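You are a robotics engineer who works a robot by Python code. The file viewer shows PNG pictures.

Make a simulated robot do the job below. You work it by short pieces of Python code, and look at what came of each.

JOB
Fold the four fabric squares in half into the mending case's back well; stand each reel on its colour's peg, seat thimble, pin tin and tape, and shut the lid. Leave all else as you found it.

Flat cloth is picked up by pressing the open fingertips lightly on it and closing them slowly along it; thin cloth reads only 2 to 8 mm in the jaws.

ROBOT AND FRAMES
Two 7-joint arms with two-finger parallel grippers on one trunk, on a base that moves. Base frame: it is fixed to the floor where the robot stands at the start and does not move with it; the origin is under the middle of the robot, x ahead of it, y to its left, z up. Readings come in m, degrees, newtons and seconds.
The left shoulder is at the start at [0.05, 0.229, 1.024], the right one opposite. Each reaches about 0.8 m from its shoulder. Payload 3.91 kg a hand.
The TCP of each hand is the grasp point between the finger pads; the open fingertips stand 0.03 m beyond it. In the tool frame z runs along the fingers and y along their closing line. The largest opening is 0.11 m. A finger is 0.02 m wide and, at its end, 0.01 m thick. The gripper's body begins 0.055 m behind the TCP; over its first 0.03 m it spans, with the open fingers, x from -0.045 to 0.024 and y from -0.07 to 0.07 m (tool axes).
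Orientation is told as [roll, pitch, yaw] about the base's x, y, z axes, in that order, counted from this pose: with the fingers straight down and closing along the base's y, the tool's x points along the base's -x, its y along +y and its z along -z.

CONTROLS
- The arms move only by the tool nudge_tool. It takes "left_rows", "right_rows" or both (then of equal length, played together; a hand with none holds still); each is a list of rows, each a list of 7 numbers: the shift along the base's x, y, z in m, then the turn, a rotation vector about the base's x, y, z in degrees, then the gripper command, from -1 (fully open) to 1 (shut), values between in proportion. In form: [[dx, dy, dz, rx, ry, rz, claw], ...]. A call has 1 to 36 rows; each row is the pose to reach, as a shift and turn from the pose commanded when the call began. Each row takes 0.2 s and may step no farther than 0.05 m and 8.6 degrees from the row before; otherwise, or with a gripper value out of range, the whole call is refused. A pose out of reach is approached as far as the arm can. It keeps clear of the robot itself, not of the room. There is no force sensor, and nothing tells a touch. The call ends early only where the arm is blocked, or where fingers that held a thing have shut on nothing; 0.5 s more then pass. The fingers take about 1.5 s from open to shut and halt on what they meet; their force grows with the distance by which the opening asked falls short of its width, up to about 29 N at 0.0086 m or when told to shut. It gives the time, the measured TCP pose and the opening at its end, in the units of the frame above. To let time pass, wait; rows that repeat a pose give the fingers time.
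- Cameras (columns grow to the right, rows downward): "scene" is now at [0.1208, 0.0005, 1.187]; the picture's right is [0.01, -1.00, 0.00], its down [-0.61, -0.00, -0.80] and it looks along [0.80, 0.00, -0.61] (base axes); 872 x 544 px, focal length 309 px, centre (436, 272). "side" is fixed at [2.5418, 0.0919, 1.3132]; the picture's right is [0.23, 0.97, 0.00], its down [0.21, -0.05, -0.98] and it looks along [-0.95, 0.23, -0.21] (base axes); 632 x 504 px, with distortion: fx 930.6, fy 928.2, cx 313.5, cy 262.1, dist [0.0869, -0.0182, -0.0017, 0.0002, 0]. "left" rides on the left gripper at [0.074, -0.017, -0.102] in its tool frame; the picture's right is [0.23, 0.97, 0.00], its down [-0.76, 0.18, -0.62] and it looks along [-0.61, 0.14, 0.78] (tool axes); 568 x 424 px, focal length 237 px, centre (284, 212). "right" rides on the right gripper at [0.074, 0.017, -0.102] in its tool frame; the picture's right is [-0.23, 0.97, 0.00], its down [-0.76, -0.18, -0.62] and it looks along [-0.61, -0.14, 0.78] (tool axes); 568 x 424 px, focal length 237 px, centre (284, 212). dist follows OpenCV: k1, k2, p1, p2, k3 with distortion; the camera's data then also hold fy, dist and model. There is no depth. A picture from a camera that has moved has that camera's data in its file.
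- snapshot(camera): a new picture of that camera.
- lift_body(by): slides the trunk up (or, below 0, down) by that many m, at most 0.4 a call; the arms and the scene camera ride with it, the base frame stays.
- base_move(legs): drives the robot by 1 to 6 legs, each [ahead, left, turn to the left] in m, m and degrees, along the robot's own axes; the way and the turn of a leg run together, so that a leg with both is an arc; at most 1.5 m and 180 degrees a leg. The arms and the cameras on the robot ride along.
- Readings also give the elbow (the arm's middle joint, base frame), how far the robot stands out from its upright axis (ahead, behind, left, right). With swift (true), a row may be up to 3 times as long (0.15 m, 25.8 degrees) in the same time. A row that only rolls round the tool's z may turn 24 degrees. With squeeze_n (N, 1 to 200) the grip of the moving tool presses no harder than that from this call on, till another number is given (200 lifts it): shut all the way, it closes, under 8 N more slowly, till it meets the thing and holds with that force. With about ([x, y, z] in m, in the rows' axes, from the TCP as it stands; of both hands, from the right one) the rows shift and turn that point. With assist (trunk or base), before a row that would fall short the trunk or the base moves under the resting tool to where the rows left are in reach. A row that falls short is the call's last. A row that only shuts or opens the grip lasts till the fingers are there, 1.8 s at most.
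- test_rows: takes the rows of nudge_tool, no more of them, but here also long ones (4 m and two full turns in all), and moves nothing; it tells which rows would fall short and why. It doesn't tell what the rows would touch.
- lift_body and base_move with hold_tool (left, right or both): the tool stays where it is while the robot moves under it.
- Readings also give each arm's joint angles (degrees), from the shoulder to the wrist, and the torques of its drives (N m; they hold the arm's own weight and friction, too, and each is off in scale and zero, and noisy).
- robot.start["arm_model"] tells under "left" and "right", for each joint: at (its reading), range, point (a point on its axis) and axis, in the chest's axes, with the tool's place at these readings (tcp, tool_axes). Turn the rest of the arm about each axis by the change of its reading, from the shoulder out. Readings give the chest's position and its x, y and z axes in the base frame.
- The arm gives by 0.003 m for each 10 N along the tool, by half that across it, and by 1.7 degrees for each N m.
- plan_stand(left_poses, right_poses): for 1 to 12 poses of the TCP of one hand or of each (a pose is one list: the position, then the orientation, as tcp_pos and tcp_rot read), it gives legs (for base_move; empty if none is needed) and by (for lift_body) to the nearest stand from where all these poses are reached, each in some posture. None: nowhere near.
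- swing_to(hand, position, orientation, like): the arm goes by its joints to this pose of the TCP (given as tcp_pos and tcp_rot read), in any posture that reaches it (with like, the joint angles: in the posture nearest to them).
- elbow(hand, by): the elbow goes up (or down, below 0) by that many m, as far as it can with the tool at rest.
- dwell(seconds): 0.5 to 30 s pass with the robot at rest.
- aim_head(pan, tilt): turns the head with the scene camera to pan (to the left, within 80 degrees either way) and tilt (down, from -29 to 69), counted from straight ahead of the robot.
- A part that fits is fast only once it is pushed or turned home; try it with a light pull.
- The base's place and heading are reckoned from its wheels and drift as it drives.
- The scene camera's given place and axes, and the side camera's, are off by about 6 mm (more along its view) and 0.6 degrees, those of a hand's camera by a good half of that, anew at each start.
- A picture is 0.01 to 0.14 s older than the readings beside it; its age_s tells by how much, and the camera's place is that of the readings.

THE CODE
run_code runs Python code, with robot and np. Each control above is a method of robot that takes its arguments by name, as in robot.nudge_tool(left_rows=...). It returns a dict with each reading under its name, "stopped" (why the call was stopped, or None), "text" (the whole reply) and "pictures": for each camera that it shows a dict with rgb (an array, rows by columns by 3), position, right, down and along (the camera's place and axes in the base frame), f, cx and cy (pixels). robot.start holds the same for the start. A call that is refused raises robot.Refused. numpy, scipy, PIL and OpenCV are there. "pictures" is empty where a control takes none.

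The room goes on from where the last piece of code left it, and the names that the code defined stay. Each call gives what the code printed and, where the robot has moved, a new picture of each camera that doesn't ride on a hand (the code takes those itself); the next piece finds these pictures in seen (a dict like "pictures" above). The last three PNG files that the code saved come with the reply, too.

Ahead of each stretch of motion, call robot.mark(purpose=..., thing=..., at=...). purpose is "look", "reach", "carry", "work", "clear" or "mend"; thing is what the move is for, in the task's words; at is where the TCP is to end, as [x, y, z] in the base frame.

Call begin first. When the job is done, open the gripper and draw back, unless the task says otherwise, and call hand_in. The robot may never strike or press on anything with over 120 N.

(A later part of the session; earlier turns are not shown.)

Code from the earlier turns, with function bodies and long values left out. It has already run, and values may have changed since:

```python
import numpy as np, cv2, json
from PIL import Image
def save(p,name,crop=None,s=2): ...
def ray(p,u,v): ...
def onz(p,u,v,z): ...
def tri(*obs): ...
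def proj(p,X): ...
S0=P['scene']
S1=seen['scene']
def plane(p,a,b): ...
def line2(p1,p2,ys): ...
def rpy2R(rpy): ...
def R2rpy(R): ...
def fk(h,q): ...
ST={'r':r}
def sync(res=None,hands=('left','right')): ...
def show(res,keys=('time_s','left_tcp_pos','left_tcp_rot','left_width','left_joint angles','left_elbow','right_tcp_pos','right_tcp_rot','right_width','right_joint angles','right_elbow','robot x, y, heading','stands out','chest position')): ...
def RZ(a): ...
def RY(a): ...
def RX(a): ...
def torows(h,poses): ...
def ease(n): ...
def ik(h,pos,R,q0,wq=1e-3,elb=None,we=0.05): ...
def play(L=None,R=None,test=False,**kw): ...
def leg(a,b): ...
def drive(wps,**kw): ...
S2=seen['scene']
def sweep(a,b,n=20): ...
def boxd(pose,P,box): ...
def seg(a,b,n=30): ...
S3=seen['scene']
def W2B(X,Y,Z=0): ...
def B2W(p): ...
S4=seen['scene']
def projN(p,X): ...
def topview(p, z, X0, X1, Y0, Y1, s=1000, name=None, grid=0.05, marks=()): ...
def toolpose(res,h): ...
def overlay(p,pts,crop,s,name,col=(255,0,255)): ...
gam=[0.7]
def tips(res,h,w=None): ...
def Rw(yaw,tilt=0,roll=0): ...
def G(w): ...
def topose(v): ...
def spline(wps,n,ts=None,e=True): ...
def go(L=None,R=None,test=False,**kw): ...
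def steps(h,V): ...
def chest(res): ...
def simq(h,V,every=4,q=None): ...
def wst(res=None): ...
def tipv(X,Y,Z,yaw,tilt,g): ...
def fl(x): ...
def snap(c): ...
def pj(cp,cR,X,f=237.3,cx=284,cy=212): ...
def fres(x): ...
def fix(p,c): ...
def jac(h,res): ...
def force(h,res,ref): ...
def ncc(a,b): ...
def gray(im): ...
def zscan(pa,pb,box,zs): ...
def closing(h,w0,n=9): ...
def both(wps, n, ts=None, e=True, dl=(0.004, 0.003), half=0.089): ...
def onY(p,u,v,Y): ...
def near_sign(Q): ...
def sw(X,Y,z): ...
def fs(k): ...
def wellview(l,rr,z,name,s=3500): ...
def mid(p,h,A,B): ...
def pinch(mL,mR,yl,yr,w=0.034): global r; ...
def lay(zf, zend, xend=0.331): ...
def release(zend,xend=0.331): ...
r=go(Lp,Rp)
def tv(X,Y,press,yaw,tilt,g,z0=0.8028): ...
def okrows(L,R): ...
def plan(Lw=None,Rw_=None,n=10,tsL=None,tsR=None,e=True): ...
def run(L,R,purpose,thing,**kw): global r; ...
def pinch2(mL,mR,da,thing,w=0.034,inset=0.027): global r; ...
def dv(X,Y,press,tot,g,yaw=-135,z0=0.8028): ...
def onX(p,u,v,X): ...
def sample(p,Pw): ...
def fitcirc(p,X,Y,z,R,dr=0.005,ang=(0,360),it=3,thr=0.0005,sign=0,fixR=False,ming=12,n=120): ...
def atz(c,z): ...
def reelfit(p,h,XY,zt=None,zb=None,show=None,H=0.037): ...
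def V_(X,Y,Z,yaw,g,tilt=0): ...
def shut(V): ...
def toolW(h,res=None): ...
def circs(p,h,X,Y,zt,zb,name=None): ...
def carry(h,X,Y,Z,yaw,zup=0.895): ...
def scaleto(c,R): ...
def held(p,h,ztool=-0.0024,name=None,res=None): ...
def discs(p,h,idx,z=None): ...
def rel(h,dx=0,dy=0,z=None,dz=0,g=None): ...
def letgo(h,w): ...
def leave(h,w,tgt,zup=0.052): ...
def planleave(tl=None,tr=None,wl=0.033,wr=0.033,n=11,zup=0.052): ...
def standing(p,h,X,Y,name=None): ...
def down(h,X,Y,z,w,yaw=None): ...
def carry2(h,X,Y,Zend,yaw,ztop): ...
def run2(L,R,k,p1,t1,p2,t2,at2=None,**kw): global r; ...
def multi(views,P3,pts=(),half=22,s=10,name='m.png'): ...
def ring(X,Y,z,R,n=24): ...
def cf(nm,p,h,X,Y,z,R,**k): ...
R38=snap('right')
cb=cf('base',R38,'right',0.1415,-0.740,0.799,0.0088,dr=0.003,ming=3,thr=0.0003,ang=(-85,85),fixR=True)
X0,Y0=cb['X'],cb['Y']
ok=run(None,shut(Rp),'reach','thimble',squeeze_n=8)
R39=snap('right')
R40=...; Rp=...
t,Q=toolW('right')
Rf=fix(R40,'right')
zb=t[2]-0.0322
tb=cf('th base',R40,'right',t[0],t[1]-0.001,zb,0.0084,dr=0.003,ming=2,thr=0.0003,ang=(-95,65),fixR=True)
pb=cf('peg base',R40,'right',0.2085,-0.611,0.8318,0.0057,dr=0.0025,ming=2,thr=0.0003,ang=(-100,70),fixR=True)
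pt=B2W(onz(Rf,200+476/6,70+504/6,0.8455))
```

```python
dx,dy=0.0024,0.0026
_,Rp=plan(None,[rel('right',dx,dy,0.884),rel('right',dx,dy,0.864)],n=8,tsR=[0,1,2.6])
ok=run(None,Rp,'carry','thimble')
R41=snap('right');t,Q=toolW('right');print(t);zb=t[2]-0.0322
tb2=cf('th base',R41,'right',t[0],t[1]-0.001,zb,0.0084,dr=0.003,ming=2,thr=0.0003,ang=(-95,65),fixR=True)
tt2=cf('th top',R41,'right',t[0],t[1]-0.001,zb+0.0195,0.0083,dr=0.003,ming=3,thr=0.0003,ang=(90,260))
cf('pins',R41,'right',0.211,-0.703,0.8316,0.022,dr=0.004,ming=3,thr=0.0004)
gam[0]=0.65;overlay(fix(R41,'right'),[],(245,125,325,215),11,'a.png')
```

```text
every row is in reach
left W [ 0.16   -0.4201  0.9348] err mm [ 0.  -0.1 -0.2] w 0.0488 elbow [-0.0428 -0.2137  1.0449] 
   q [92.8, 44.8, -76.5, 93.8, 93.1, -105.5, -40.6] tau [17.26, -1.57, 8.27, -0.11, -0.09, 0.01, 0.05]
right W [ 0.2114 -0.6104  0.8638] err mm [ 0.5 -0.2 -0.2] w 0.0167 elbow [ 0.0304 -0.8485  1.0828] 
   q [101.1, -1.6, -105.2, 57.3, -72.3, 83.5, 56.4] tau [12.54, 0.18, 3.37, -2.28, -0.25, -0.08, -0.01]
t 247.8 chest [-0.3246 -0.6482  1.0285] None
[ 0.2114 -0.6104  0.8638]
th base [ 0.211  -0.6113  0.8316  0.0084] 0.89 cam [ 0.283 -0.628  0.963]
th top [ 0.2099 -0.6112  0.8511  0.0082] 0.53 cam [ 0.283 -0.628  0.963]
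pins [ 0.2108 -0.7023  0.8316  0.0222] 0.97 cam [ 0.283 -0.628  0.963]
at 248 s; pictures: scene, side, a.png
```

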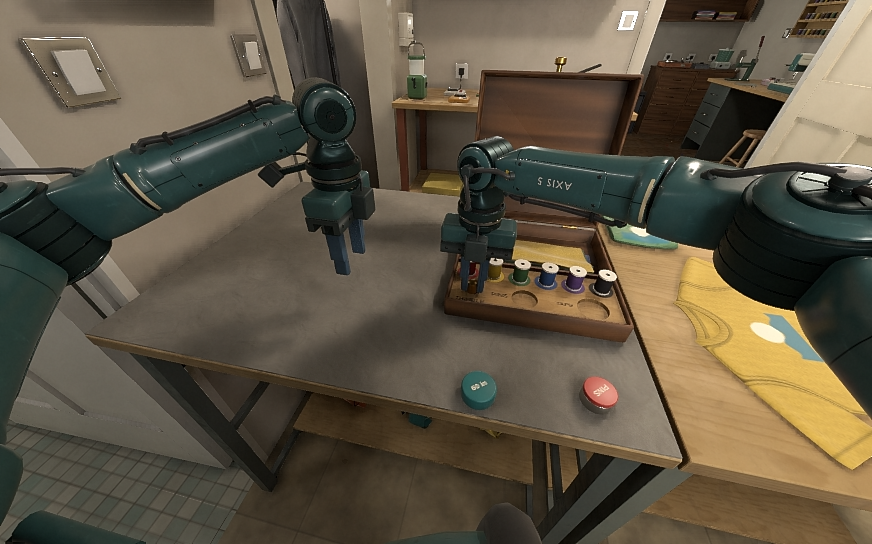

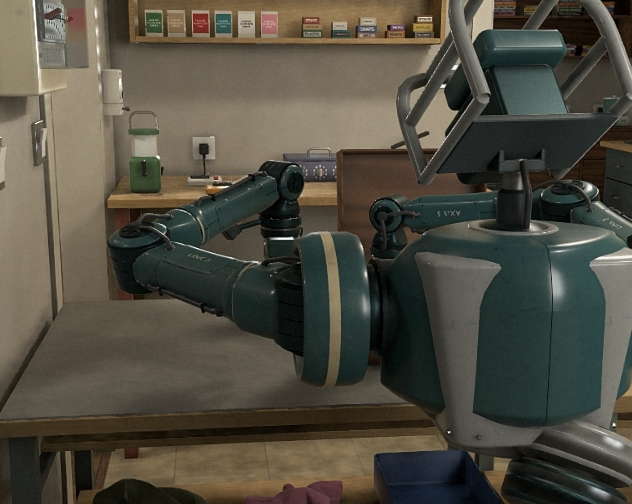

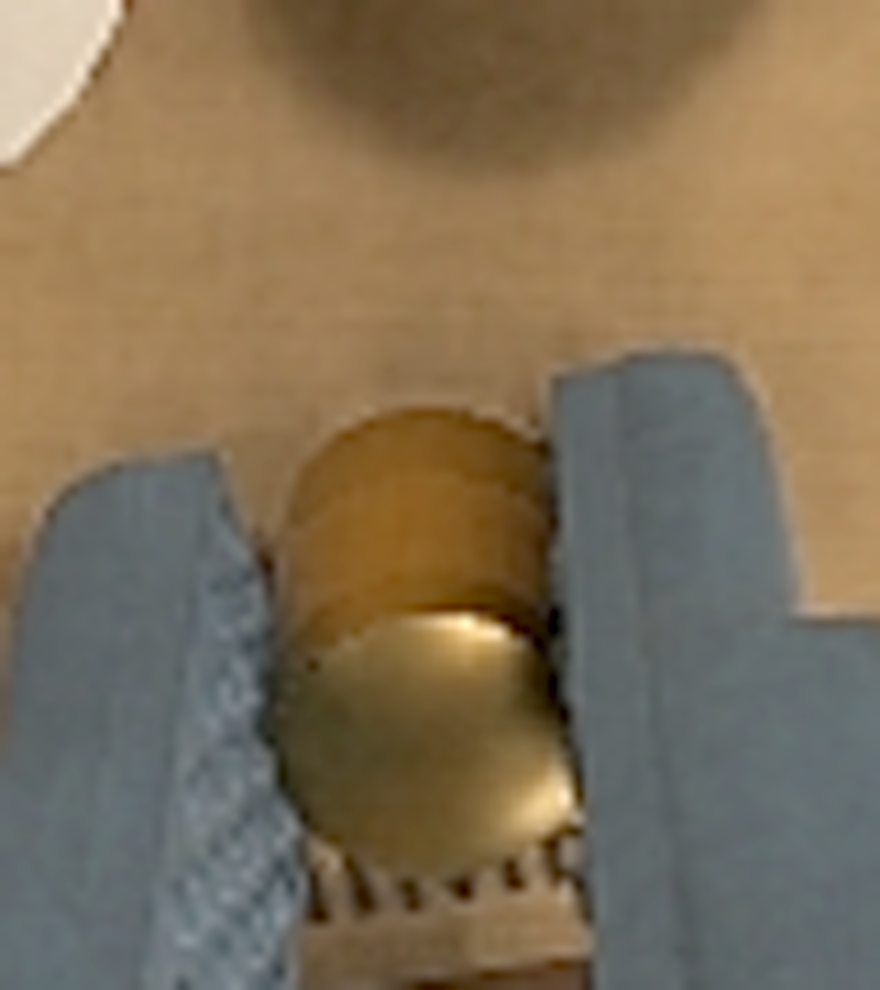

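```python
_,Rp=planleave(None,V_(0.058,-0.801,0.880,-180,G(0.055)),wr=0.024,n=12,zup=0.045)
print(np.round(Rp,3)[:,[0,1,2,6]]);simq('right',Rp,13)
run2(None,Rp,1,'clear','thimble','reach','pin tin')
R42=snap('right');save(R42,'a.png',None,2)
c=cf('tin top',R42,'right',0.058,-0.802,0.821,0.0208,dr=0.005,ming=6,thr=0.0003,ang=(70,290))
c2=cf('tin base',R42,'right',c['X'],c['Y'],0.799,0.020,dr=0.003,ming=1.5,thr=0.0004,ang=(-90,60))
overlay(fix(R42,'right'),[W2B(*q) for q in ring(c['X'],c['Y'],0.821,c['R'],36)+ring(c['X'],c['Y'],0.799,0.02,36)],(235,105,335,205),9,'b.png');print(toolW('right')[0])
```

```text
[[ 0.211 -0.61   0.864  0.564]
 [ 0.211 -0.61   0.881  0.564]
 [ 0.21  -0.611  0.896  0.564]
 [ 0.196 -0.628  0.908  0.564]
 [ 0.18  -0.648  0.909  0.549]
 [ 0.163 -0.67   0.908  0.489]
 [ 0.144 -0.694  0.908  0.401]
 [ 0.126 -0.717  0.906  0.31 ]
 [ 0.108 -0.738  0.904  0.235]
 [ 0.092 -0.758  0.899  0.164]
 [ 0.078 -0.776  0.892  0.099]
 [ 0.067 -0.79   0.885  0.043]
 [ 0.058 -0.801  0.88  -0.   ]]
r 12 [ 113.   44. -108.  119.  -77.   81.   72.] 0.0 elbow [-0.0524 -1.0773  1.1138]
every row is in reach
left W [ 0.16   -0.4201  0.9348] err mm [ 0.  -0.1 -0.2] w 0.0488 elbow [-0.0428 -0.2137  1.0449] 
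   q [92.8, 44.8, -76.6, 93.8, 93.0, -105.4, -40.6] tau [17.51, -1.92, 8.3, 0.02, -0.16, 0.02, 0.07]
right W [ 0.0586 -0.8017  0.8803] err mm [ 0.6 -0.7  0.3] w 0.0561 elbow [-0.0526 -1.0775  1.1138] 
   q [112.5, 43.8, -107.9, 119.2, -76.8, 80.7, 71.9] tau [8.46, -2.7, 3.98, -2.25, -0.14, 0.08, -0.04]
t 251.8 chest [-0.3246 -0.6481  1.029 ] None
tin top [ 0.0581 -0.8019  0.821   0.021 ] 0.81 cam [ 0.131 -0.819  0.979]
tin base [ 0.0596 -0.8021  0.799   0.0199] 0.72 cam [ 0.131 -0.819  0.979]
[ 0.0586 -0.8017  0.8803]
at 252 s; pictures: scene, side, a.png, b.png
```

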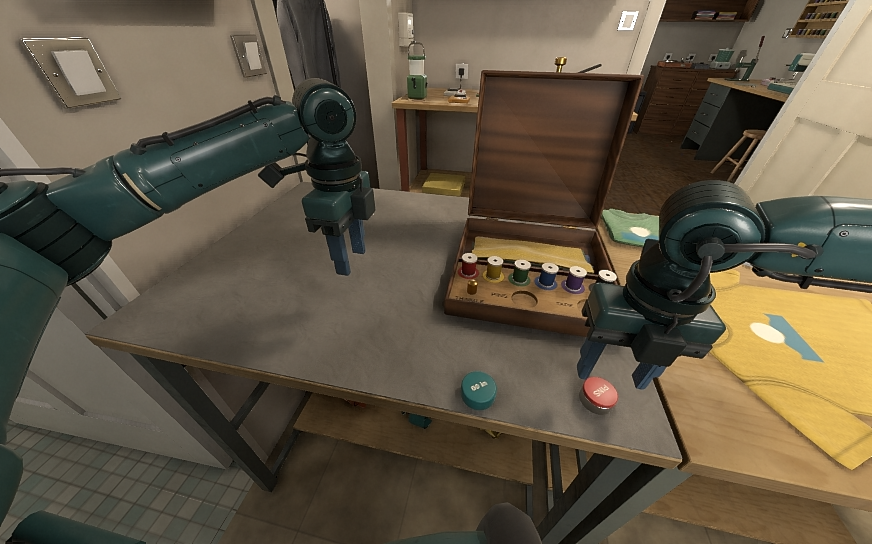

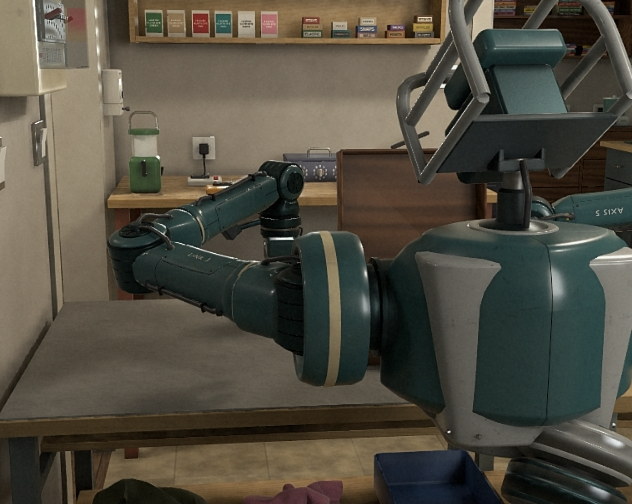

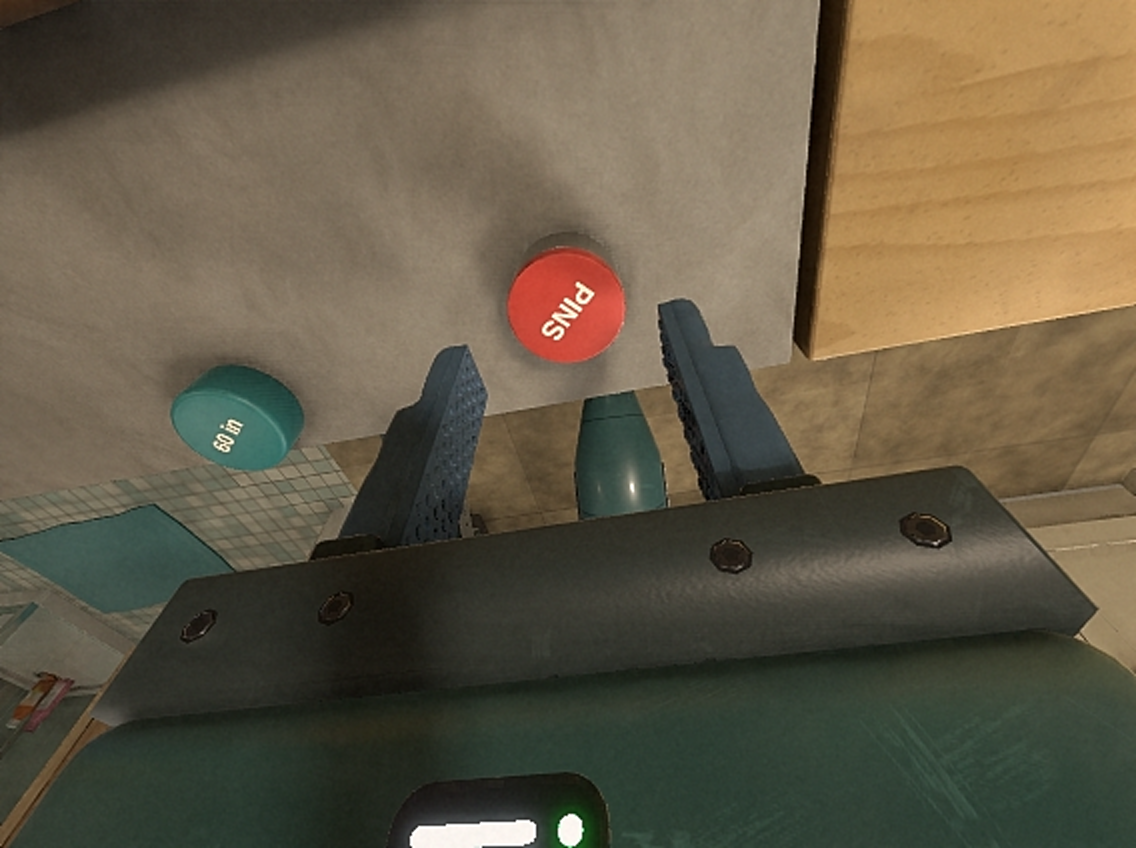

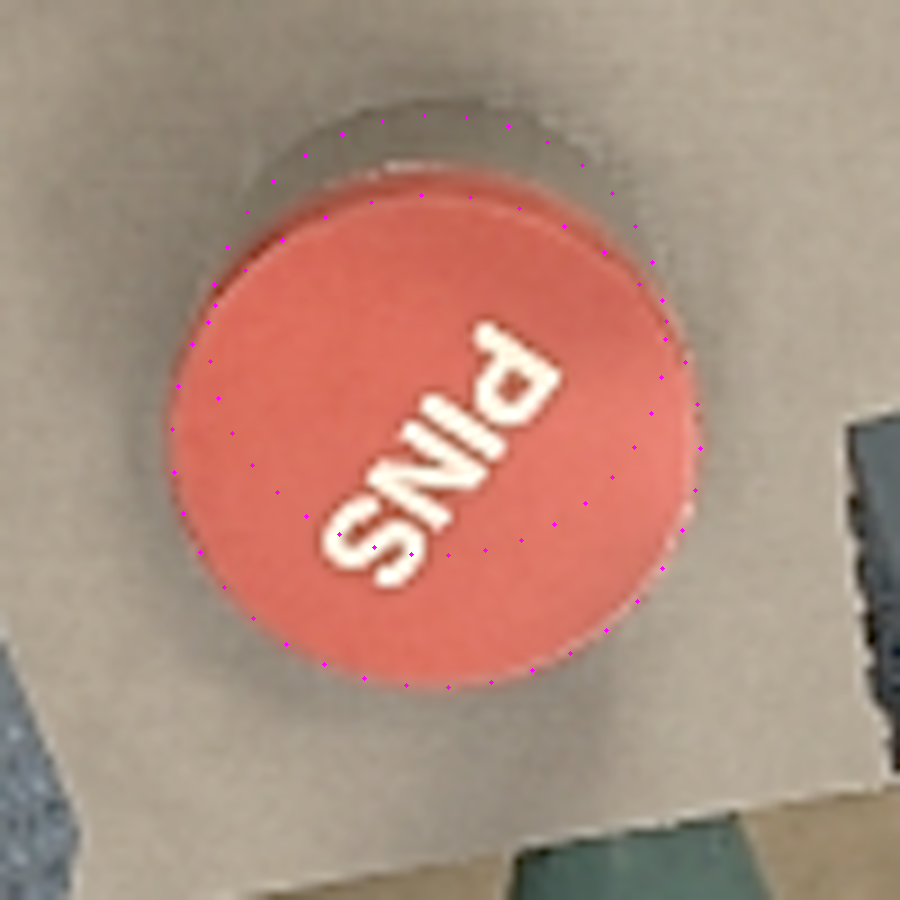

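```python
_,Rp=plan(None,down('right',0.0592,-0.8007,0.8405,0.052),n=4)
ok=run(None,shut(Rp),'reach','pin tin',squeeze_n=10)
R43=snap('right');save(R43,'a.png',(215,100,355,240),7)
if ok and 0.036<r['right_width']<0.044:
    _,Rp=plan(None,carry2('right',0.2102,-0.7030,0.892,-180,0.908),n=13)
    run(None,Rp,'carry','pin tin')
    R44=snap('right');t,Q=toolW('right');zb=t[2]-0.042
    c=cf('tin top',R44,'right',t[0],t[1]-0.001,zb+0.0252,0.0205,dr=0.004,ming=6,thr=0.0003,ang=(100,260))
    c2=cf('tin base',R44,'right',c['X'],c['Y'],zb,0.020,dr=0.003,ming=1.5,thr=0.0004,ang=(-75,55),fixR=True)
    c3=cf('recess',R44,'right',0.2102,-0.704,0.8316,0.0221,dr=0.003,ming=2,thr=0.0003,ang=(-100,80),fixR=True)
    overlay(fix(R44,'right'),[W2B(*q) for q in ring(c['X'],c['Y'],zb+0.0252,c['R'],36)+ring(c['X'],c['Y'],zb,0.02,36)+ring(c3['X'],c3['Y'],0.8316,0.0221,36)],(215,95,355,235),7,'b.png')
```

```text
every row is in reach
left W [ 0.16   -0.4201  0.9348] err mm [ 0.  -0.1 -0.2] w 0.0488 elbow [-0.0428 -0.2137  1.0449] 
   q [92.9, 44.8, -76.5, 93.8, 93.1, -105.5, -40.6] tau [17.49, -1.34, 8.59, -0.04, -0.1, 0.02, 0.04]
right W [ 0.0591 -0.8012  0.8408] err mm [-0.1 -0.5  0.3] w 0.0411 elbow [-0.0451 -1.0744  1.1   ] 
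   q [109.2, 42.9, -111.6, 119.5, -81.7, 76.3, 73.0] tau [8.7, -1.86, 3.96, -1.64, -0.17, 0.02, -0.05]
t 254.2 chest [-0.3246 -0.6482  1.0282] None
every row is in reach
left W [ 0.1601 -0.4201  0.9347] err mm [ 0.1 -0.1 -0.3] w 0.0488 elbow [-0.0428 -0.2137  1.0449] 
   q [92.9, 44.8, -76.5, 93.8, 93.1, -105.5, -40.6] tau [16.89, -1.4, 8.42, 0.01, -0.13, 0.05, 0.02]
right W [ 0.2109 -0.7032  0.8915] err mm [ 0.7 -0.2 -0.5] w 0.0411 elbow [ 0.0214 -0.9341  1.105 ] 
   q [105.6, 14.4, -105.4, 71.7, -72.3, 84.5, 54.5] tau [12.6, -0.23, 3.87, -2.17, -0.22, -0.09, 0.01]
t 257.2 chest [-0.3245 -0.6482  1.0282] None
tin top [ 0.2114 -0.7042  0.8747  0.0203] 0.9 cam [ 0.283 -0.721  0.991]
tin base [ 0.2108 -0.7043  0.8495  0.02  ] 0.92 cam [ 0.283 -0.721  0.991]
recess [ 0.2112 -0.704   0.8316  0.0221] 0.93 cam [ 0.283 -0.721  0.991]
at 257 s; pictures: scene, side, a.png, b.png
```

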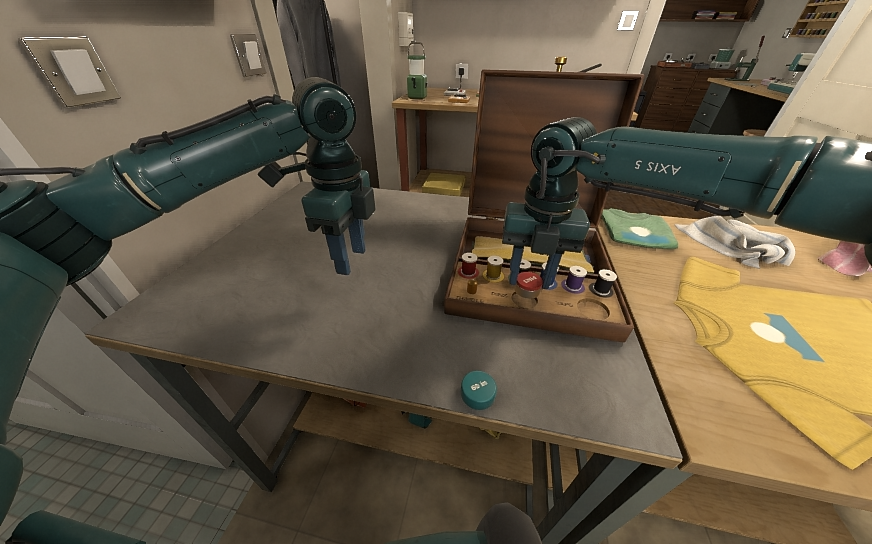

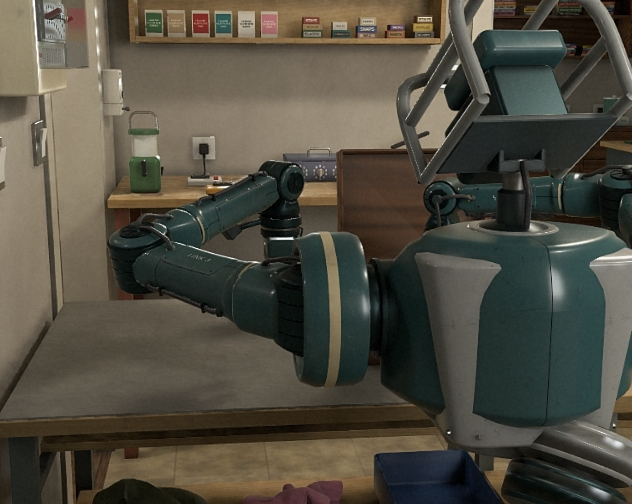

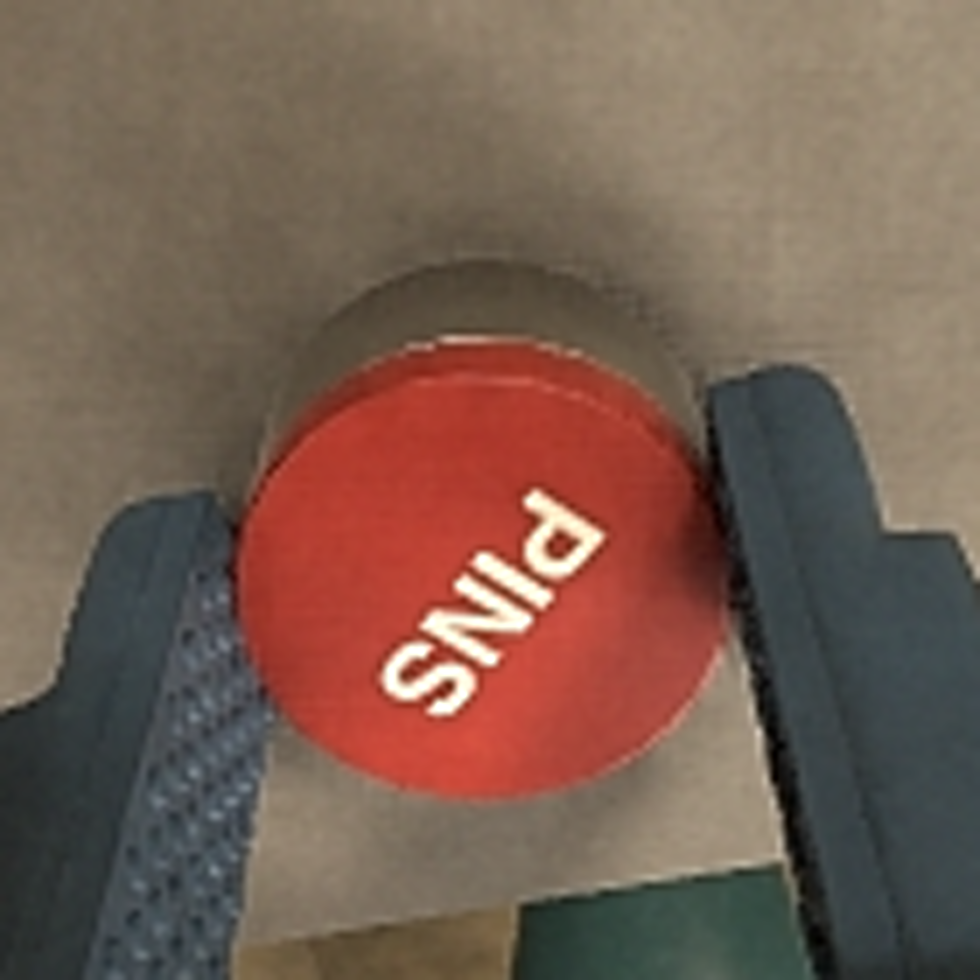

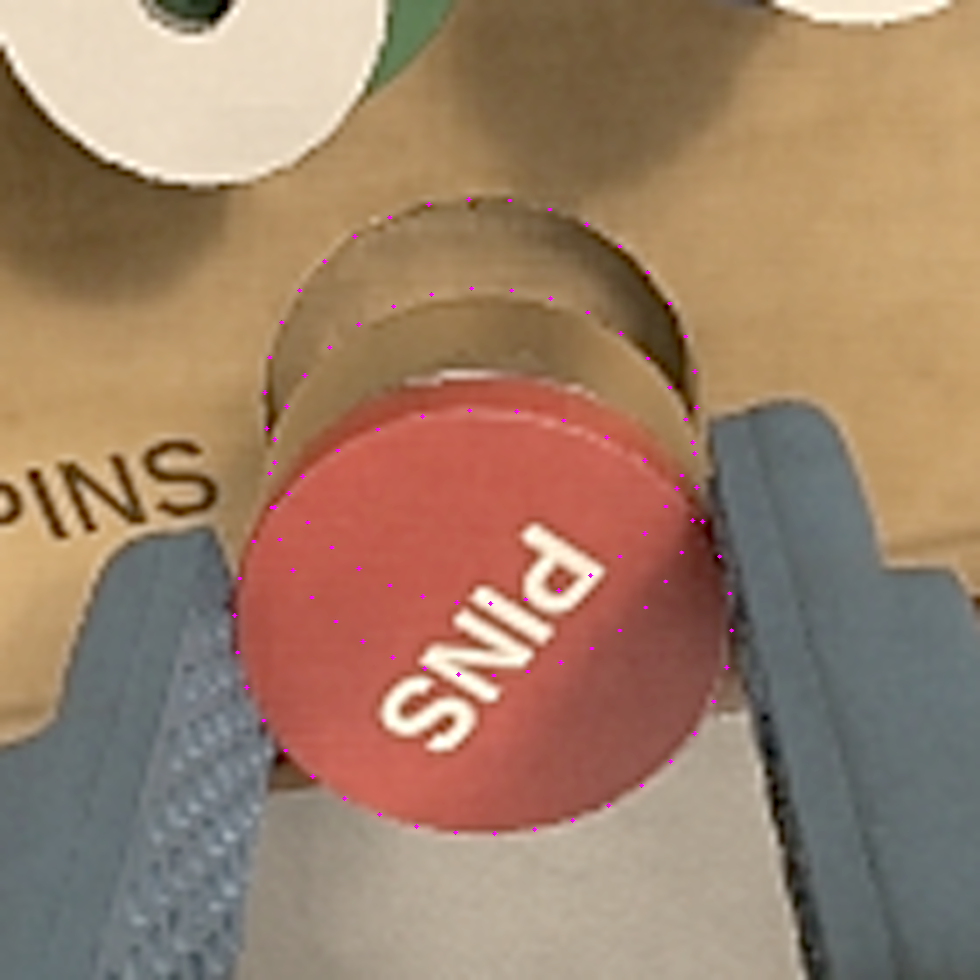

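```python
_,Rp=plan(None,[rel('right',0.0002,0.0002,0.8645)],n=6)
ok=run(None,Rp,'carry','pin tin')
R45=snap('right');t,Q=toolW('right');zb=t[2]-0.042;print(t)
c=cf('tin top',R45,'right',t[0],t[1]-0.001,zb+0.0252,0.0205,dr=0.004,ming=6,thr=0.0003,ang=(100,260))
c3=cf('recess',R45,'right',0.211,-0.704,0.8316,0.0221,dr=0.002,ming=2,thr=0.0003,ang=(-80,60),fixR=True)
overlay(fix(R45,'right'),[W2B(*q) for q in ring(c['X'],c['Y'],zb+0.0252,c['R'],36)+ring(0.2112,-0.704,0.8316,0.0221,36)],(215,95,355,235),7,'b.png')
ct=cf('tape top',R42,'right',0.034,-0.643,0.819,0.023,dr=0.006,ming=5,thr=0.0004)
```

```text
every row is in reach
left W [ 0.16   -0.4201  0.9348] err mm [ 0.  -0.1 -0.2] w 0.0488 elbow [-0.0428 -0.2137  1.0449] 
   q [92.9, 44.8, -76.5, 93.8, 93.1, -105.5, -40.6] tau [17.09, -1.52, 8.56, -0.16, -0.12, 0.01, 0.04]
right W [ 0.2102 -0.7032  0.8648] err mm [-0.2 -0.4  0.3] w 0.0411 elbow [ 0.0238 -0.9358  1.0931] 
   q [103.3, 14.5, -106.5, 72.7, -74.0, 81.8, 55.2] tau [12.35, -0.37, 4.03, -2.39, -0.22, -0.06, 0.03]
t 258.8 chest [-0.3245 -0.6482  1.0282] None
[ 0.2102 -0.7032  0.8648]
tin top [ 0.2104 -0.7043  0.848   0.0199] 0.81 cam [ 0.282 -0.72   0.964]
recess [ 0.2111 -0.7039  0.8316  0.0221] 0.93 cam [ 0.282 -0.72   0.964]
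tape top [ 0.0342 -0.6446  0.819   0.0231] 0.7 cam [ 0.131 -0.819  0.979]
at 259 s; pictures: scene, side, b.png
```

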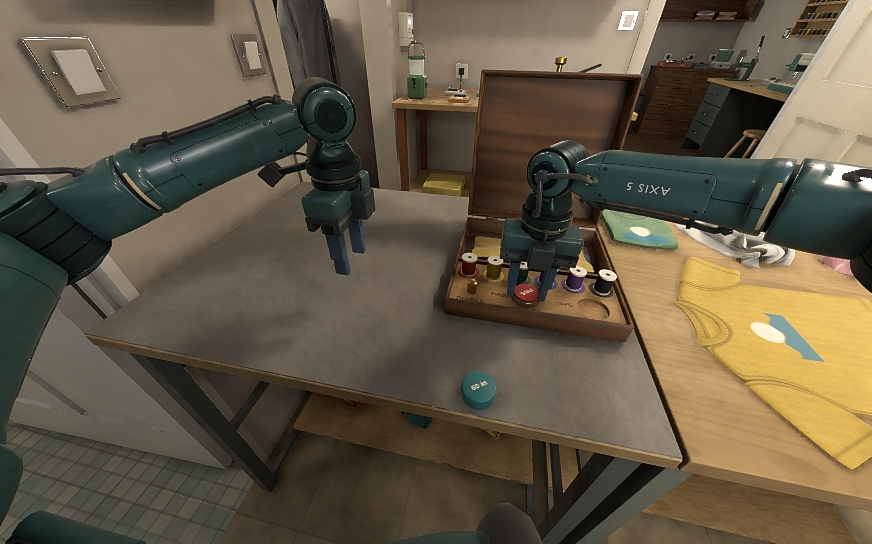

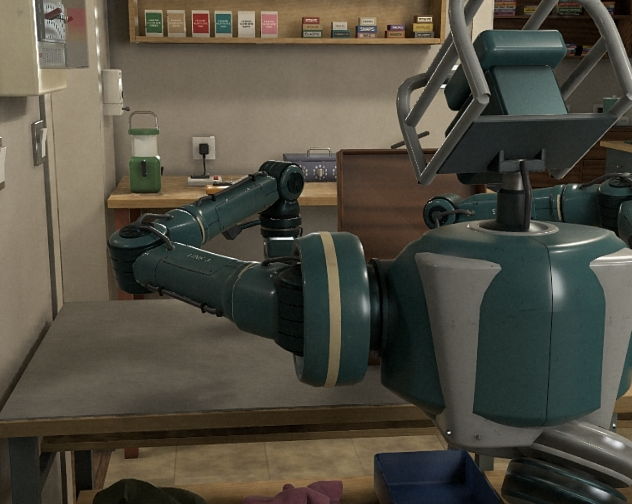

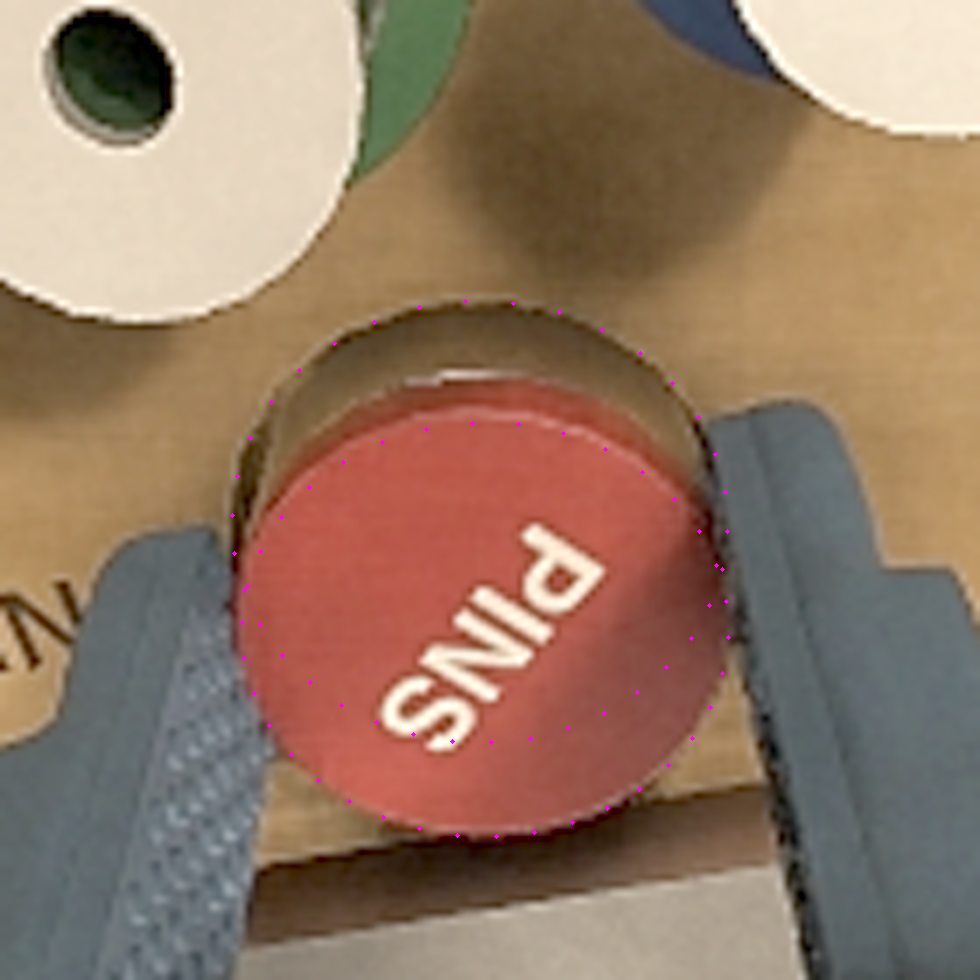

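```python
_,Rp=planleave(None,V_(0.034,-0.643,0.876,-180,G(0.06)),wr=0.049,n=11,zup=0.042)
simq('right',Rp,12);print(go(None,Rp,test=True)['text'])
robot.mark(purpose='clear',thing='pin tin',at=fl(W2B(*Rp[0][:3])));r=go(None,Rp[:1])
R46=snap('right')
run(None,Rp[1:],'reach','tape')
R47=snap('right')
Image.fromarray(np.concatenate([cv2.resize(np.ascontiguousarray(p['rgb'][120:230,235:335]),None,fx=6,fy=6,interpolation=cv2.INTER_CUBIC) for p in(R45,R46)],1)).save('a.png')
c=cf('tape top',R47,'right',0.034,-0.644,0.818,0.023,dr=0.005,ming=5,thr=0.0003,ang=(75,255))
c2=cf('tape base',R47,'right',c['X'],c['Y'],0.7995,0.023,dr=0.003,ming=2,thr=0.0004,ang=(-90,60))
overlay(fix(R47,'right'),[W2B(*q) for q in ring(c['X'],c['Y'],0.818,c['R'],36)+ring(c['X'],c['Y'],0.7995,c['R'],36)],(235,105,335,205),9,'b.png');print(toolW('right')[0])
```

```text
r 11 [ 111.   15. -104.  109.  -73.   76.   90.] 0.0 elbow [ 0.0127 -0.9354  1.1326]
every row is in reach
every row is in reach
every row is in reach
left W [ 0.16   -0.4201  0.9349] err mm [ 0.  -0.1 -0.1] w 0.0488 elbow [-0.0428 -0.2137  1.0449] 
   q [92.8, 44.8, -76.6, 93.8, 93.0, -105.4, -40.6] tau [17.26, -1.41, 8.49, 0.13, -0.14, 0.05, 0.07]
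right W [ 0.0338 -0.6436  0.8764] err mm [-0.2 -0.6  0.4] w 0.0592 elbow [ 0.0126 -0.9357  1.1338] 
   q [111.0, 14.5, -104.2, 108.6, -72.9, 75.9, 89.5] tau [9.93, 0.4, 4.49, -2.42, -0.15, 0.0, -0.06]
t 262.0 chest [-0.3246 -0.6481  1.0292] None
tape top [ 0.0334 -0.6428  0.818   0.0231] 0.73 cam [ 0.106 -0.661  0.975]
tape base [ 0.0347 -0.6425  0.7995  0.0227] 0.96 cam [ 0.106 -0.661  0.975]
[ 0.0338 -0.6436  0.8764]
at 262 s; pictures: scene, side, a.png, b.png
```

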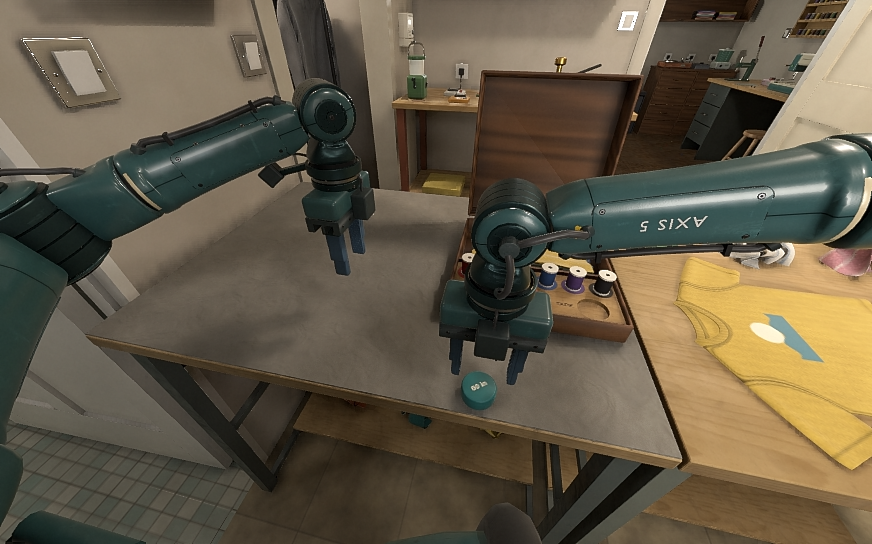

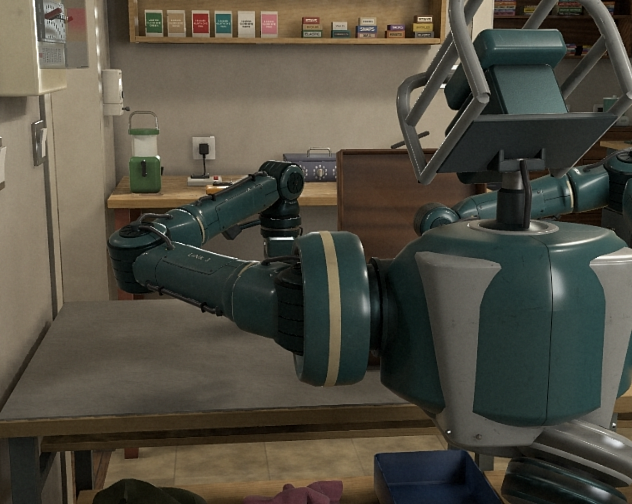

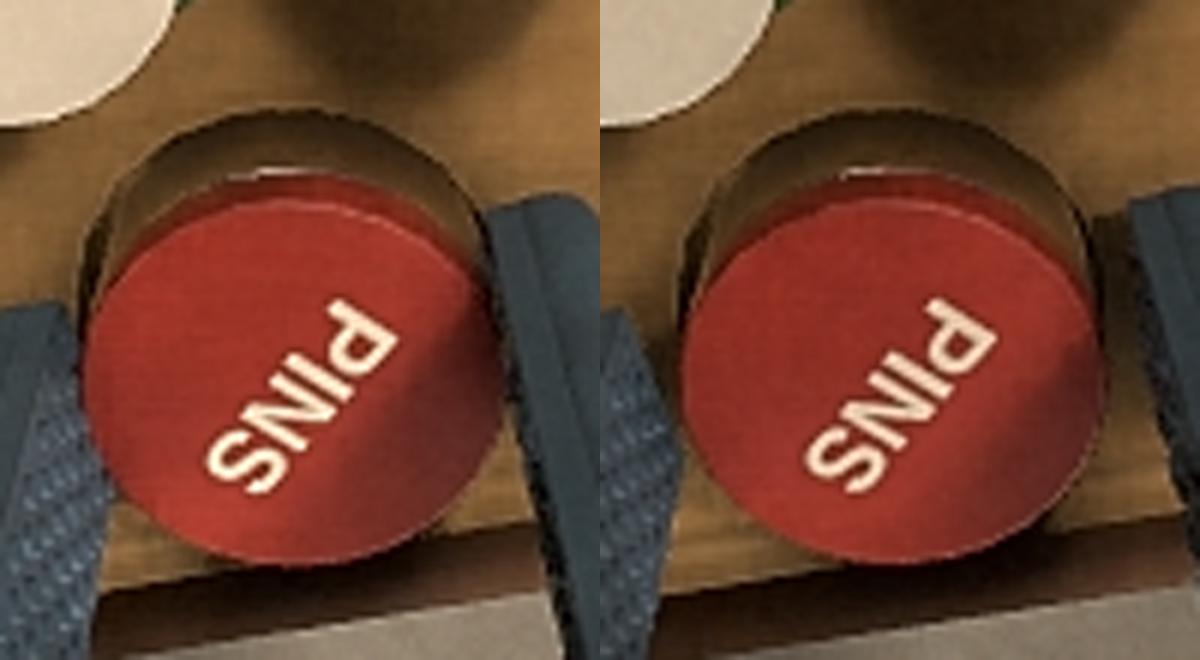

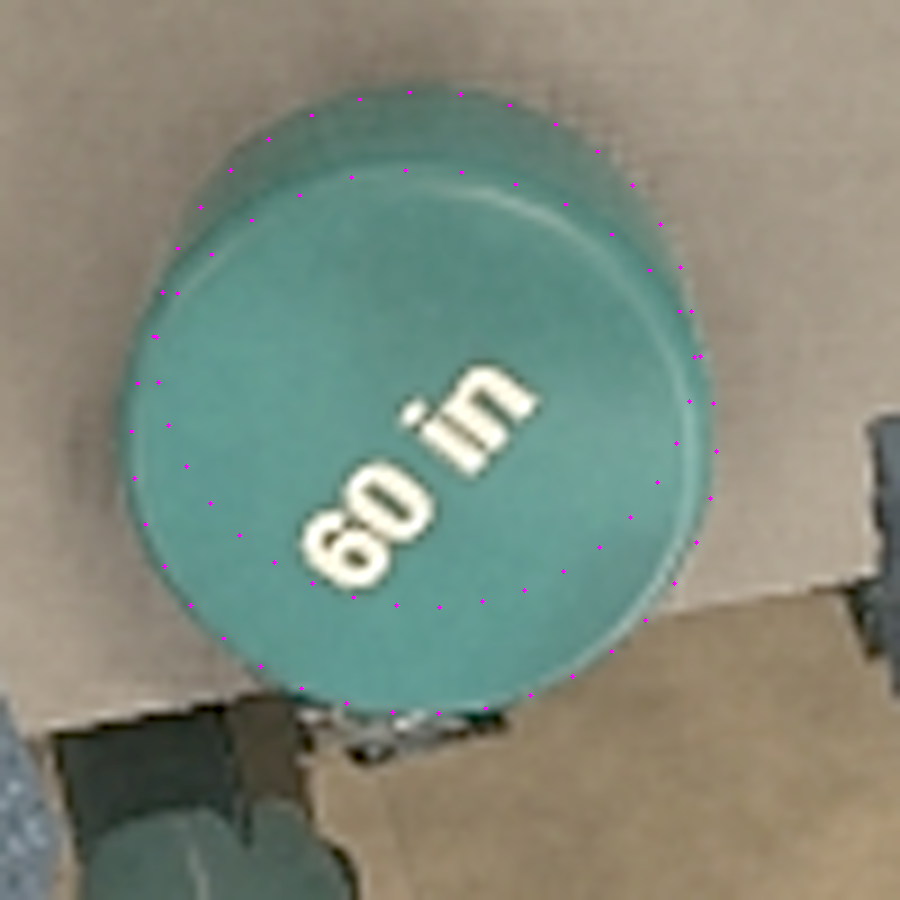

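```python
_,Rp=plan(None,down('right',0.0344,-0.6410,0.839,0.057),n=4)
ok=run(None,shut(Rp),'reach','tape',squeeze_n=10)
R48=snap('right');save(R48,'a.png',(215,100,355,240),7)
if ok and 0.042<r['right_width']<0.049:
    _,Rp=plan(None,carry2('right',0.2092,-0.8150,0.8905,-180,0.912),n=14)
    print(np.round(Rp,3)[:,:3])
    run(None,Rp,'carry','tape')
    R49=snap('right');t,Q=toolW('right');zb=t[2]-0.0405
    c=cf('tape top',R49,'right',t[0],t[1]-0.001,zb+0.020,0.023,dr=0.004,ming=4,thr=0.0003,ang=(105,240),fixR=True)
    c2=cf('tape base',R49,'right',c['X'],c['Y'],zb+0.001,0.0228,dr=0.003,ming=2,thr=0.0004,ang=(-75,55),fixR=True)
    c3=cf('recess',R49,'right',0.2098,-0.816,0.8316,0.0251,dr=0.003,ming=2,thr=0.0003,ang=(-90,70),fixR=True)
    overlay(fix(R49,'right'),[W2B(*q) for q in ring(c['X'],c['Y'],zb+0.02,c['R'],36)+ring(c['X'],c['Y'],zb+0.001,0.0228,36)+ring(c3['X'],c3['Y'],0.8316,0.0251,36)],(215,95,355,235),7,'b.png')
```

```text
every row is in reach
left W [ 0.16   -0.4201  0.9348] err mm [ 0.  -0.1 -0.2] w 0.0488 elbow [-0.0428 -0.2137  1.0449] 
   q [92.8, 44.8, -76.6, 93.8, 93.0, -105.4, -40.6] tau [17.37, -1.53, 8.51, -0.03, -0.1, 0.04, 0.07]
right W [ 0.0345 -0.641   0.8394] err mm [ 0.1 -0.   0.4] w 0.0455 elbow [ 0.0195 -0.9285  1.115 ] 
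   q [107.5, 13.2, -107.3, 108.6, -77.4, 72.6, 90.9] tau [9.78, 0.29, 4.25, -2.08, -0.2, -0.04, -0.03]
t 264.4 chest [-0.3245 -0.6481  1.0292] None
[[ 0.034 -0.641  0.854]
 [ 0.034 -0.641  0.871]
 [ 0.037 -0.643  0.886]
 [ 0.053 -0.66   0.898]
 [ 0.071 -0.678  0.904]
 [ 0.089 -0.696  0.909]
 [ 0.109 -0.715  0.913]
 [ 0.128 -0.734  0.915]
 [ 0.147 -0.753  0.915]
 [ 0.165 -0.771  0.913]
 [ 0.182 -0.788  0.911]
 [ 0.196 -0.801  0.907]
 [ 0.207 -0.813  0.902]
 [ 0.209 -0.815  0.89 ]]
every row is in reach
left W [ 0.16   -0.4201  0.9348] err mm [ 0.  -0.1 -0.2] w 0.0488 elbow [-0.0428 -0.2137  1.0449] 
   q [92.8, 44.8, -76.6, 93.8, 93.0, -105.4, -40.6] tau [17.25, -1.59, 8.27, 0.16, -0.12, 0.02, 0.03]
right W [ 0.209  -0.8157  0.8906] err mm [-0.2 -0.7  0.1] w 0.0455 elbow [-0.0095 -1.0207  1.1059] 
   q [107.5, 31.2, -107.9, 81.2, -74.0, 84.0, 46.9] tau [12.33, -1.07, 4.48, -1.96, -0.19, -0.01, 0.03]
t 267.8 chest [-0.3246 -0.6481  1.0291] None
tape top [ 0.2084 -0.8165  0.8701  0.023 ] 0.78 cam [ 0.281 -0.833  0.989]
tape base [ 0.209  -0.8169  0.8511  0.0228] 0.83 cam [ 0.281 -0.833  0.989]
recess [ 0.2103 -0.8172  0.8316  0.0251] 0.83 cam [ 0.281 -0.833  0.989]
at 268 s; pictures: scene, side, a.png, b.png
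```

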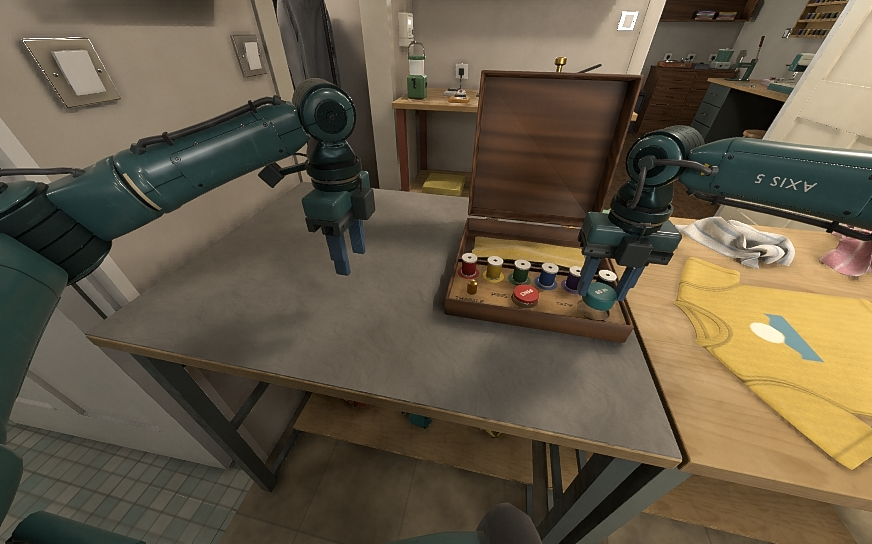

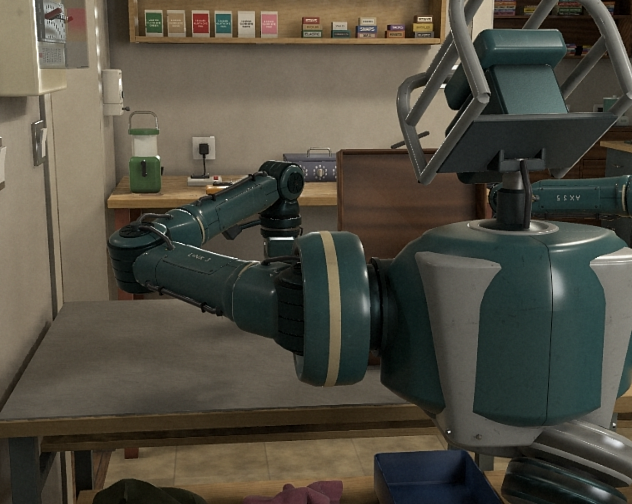

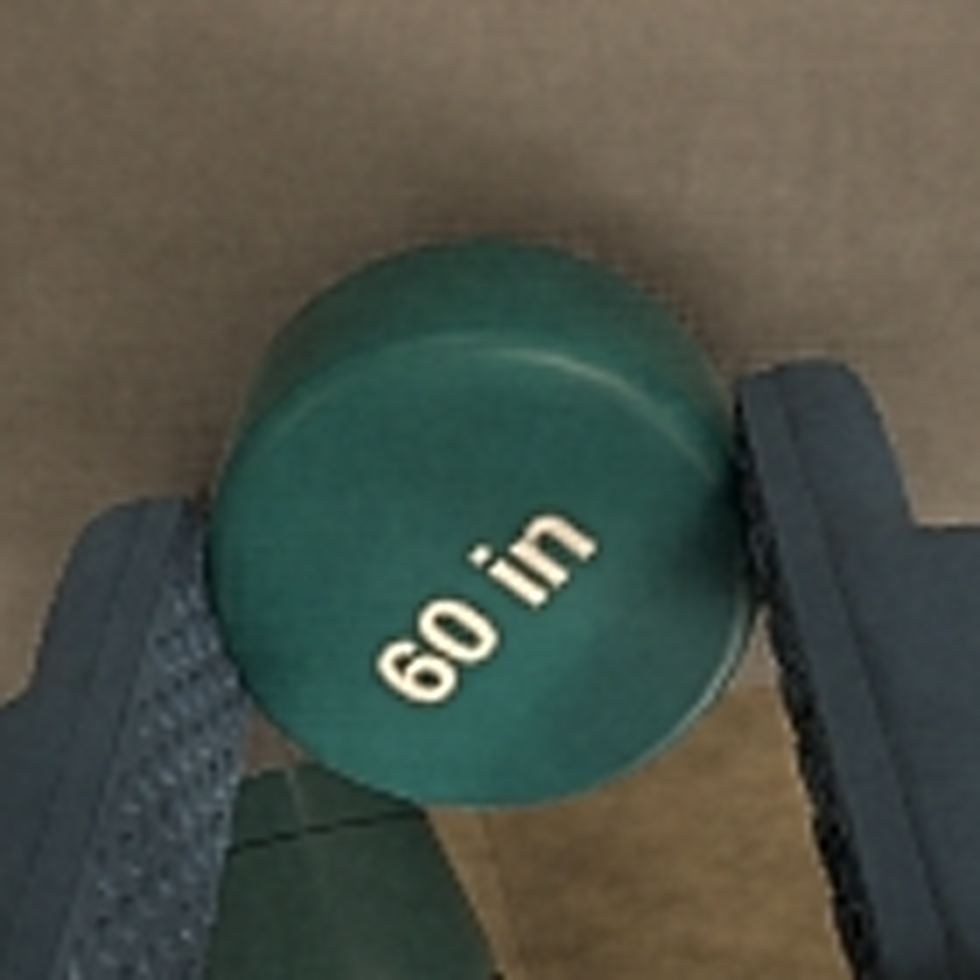

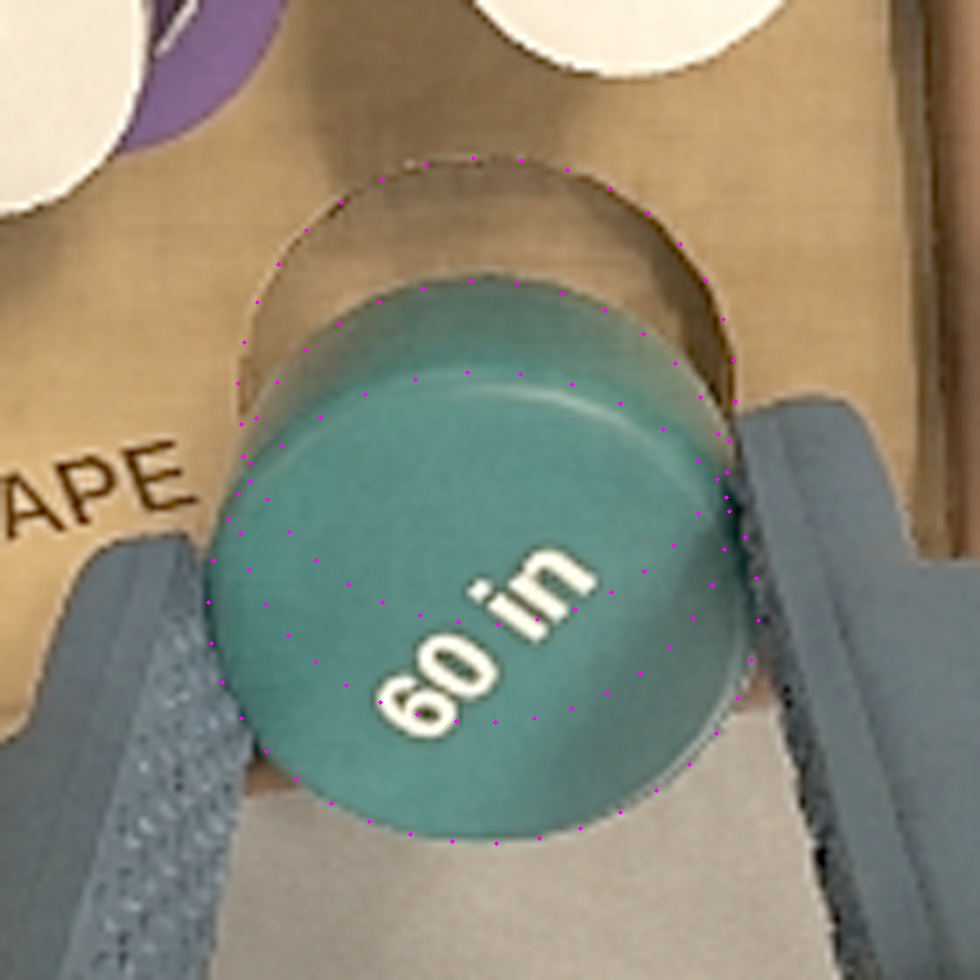

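```python
_,Rp=plan(None,[rel('right',0.0014,-0.0004,0.879),rel('right',0.0014,-0.0004,0.863)],n=6,tsR=[0,1,2.6])
ok=run(None,Rp,'carry','tape')
R50=snap('right');t,Q=toolW('right');zb=t[2]-0.0405;print(t)
c=cf('tape top',R50,'right',t[0],t[1]-0.001,zb+0.020,0.023,dr=0.004,ming=4,thr=0.0003,ang=(105,240),fixR=True)
overlay(fix(R50,'right'),[W2B(*q) for q in ring(0.2103,-0.8172,0.8316,0.0251,36)],(215,95,355,235),7,'a.png')
S50=snap('scene');gam[0]=0.65
overlay(fix(S50,'scene'),[],(455,40,665,240),5,'b.png')
ims=[]
for p in (S0,S1,S2,S3,S4):
    pf=fix(p,'scene');u,v=proj(pf,W2B(0.48,-0.72,1.0)).astype(int);print(u,v,B2W(pf['position']))
    im=cv2.getRectSubPix(np.ascontiguousarray(p['rgb']),(220,220),(float(u),float(v)));ims.append(cv2.resize(im,None,fx=2,fy=2,interpolation=cv2.INTER_CUBIC))
ims.append(np.zeros_like(ims[0]))
Image.fromarray(np.concatenate([np.concatenate(ims[:3],1),np.concatenate(ims[3:],1)],0)).save('c.png')
```

```text
every row is in reach
left W [ 0.16   -0.4201  0.9348] err mm [ 0.  -0.1 -0.2] w 0.0488 elbow [-0.0428 -0.2137  1.0449] 
   q [92.8, 44.8, -76.6, 93.8, 93.0, -105.4, -40.6] tau [17.02, -1.29, 8.39, -0.03, -0.15, -0.01, 0.03]
right W [ 0.2105 -0.816   0.8632] err mm [-0.1 -0.6  0.2] w 0.0455 elbow [-0.0062 -1.0209  1.093 ] 
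   q [104.8, 31.2, -108.7, 81.4, -75.8, 81.3, 47.1] tau [12.04, -1.96, 4.36, -2.27, -0.2, 0.01, 0.01]
t 269.2 chest [-0.3245 -0.6481  1.0291] None
[ 0.2105 -0.816   0.8632]
tape top [ 0.2096 -0.8169  0.8427  0.023 ] 0.89 cam [ 0.283 -0.834  0.962]
57 157 [0.965  0.1107 1.1929]
548 209 [1.0288 0.0322 1.2132]
-474 -157 [ 1.0398 -1.3659  1.2131]
2419 423 [-0.0174 -2.2416  1.2131]
466 138 [-0.2499 -0.7679  1.1918]
at 269 s; pictures: scene, side, a.png, b.png, c.png
```

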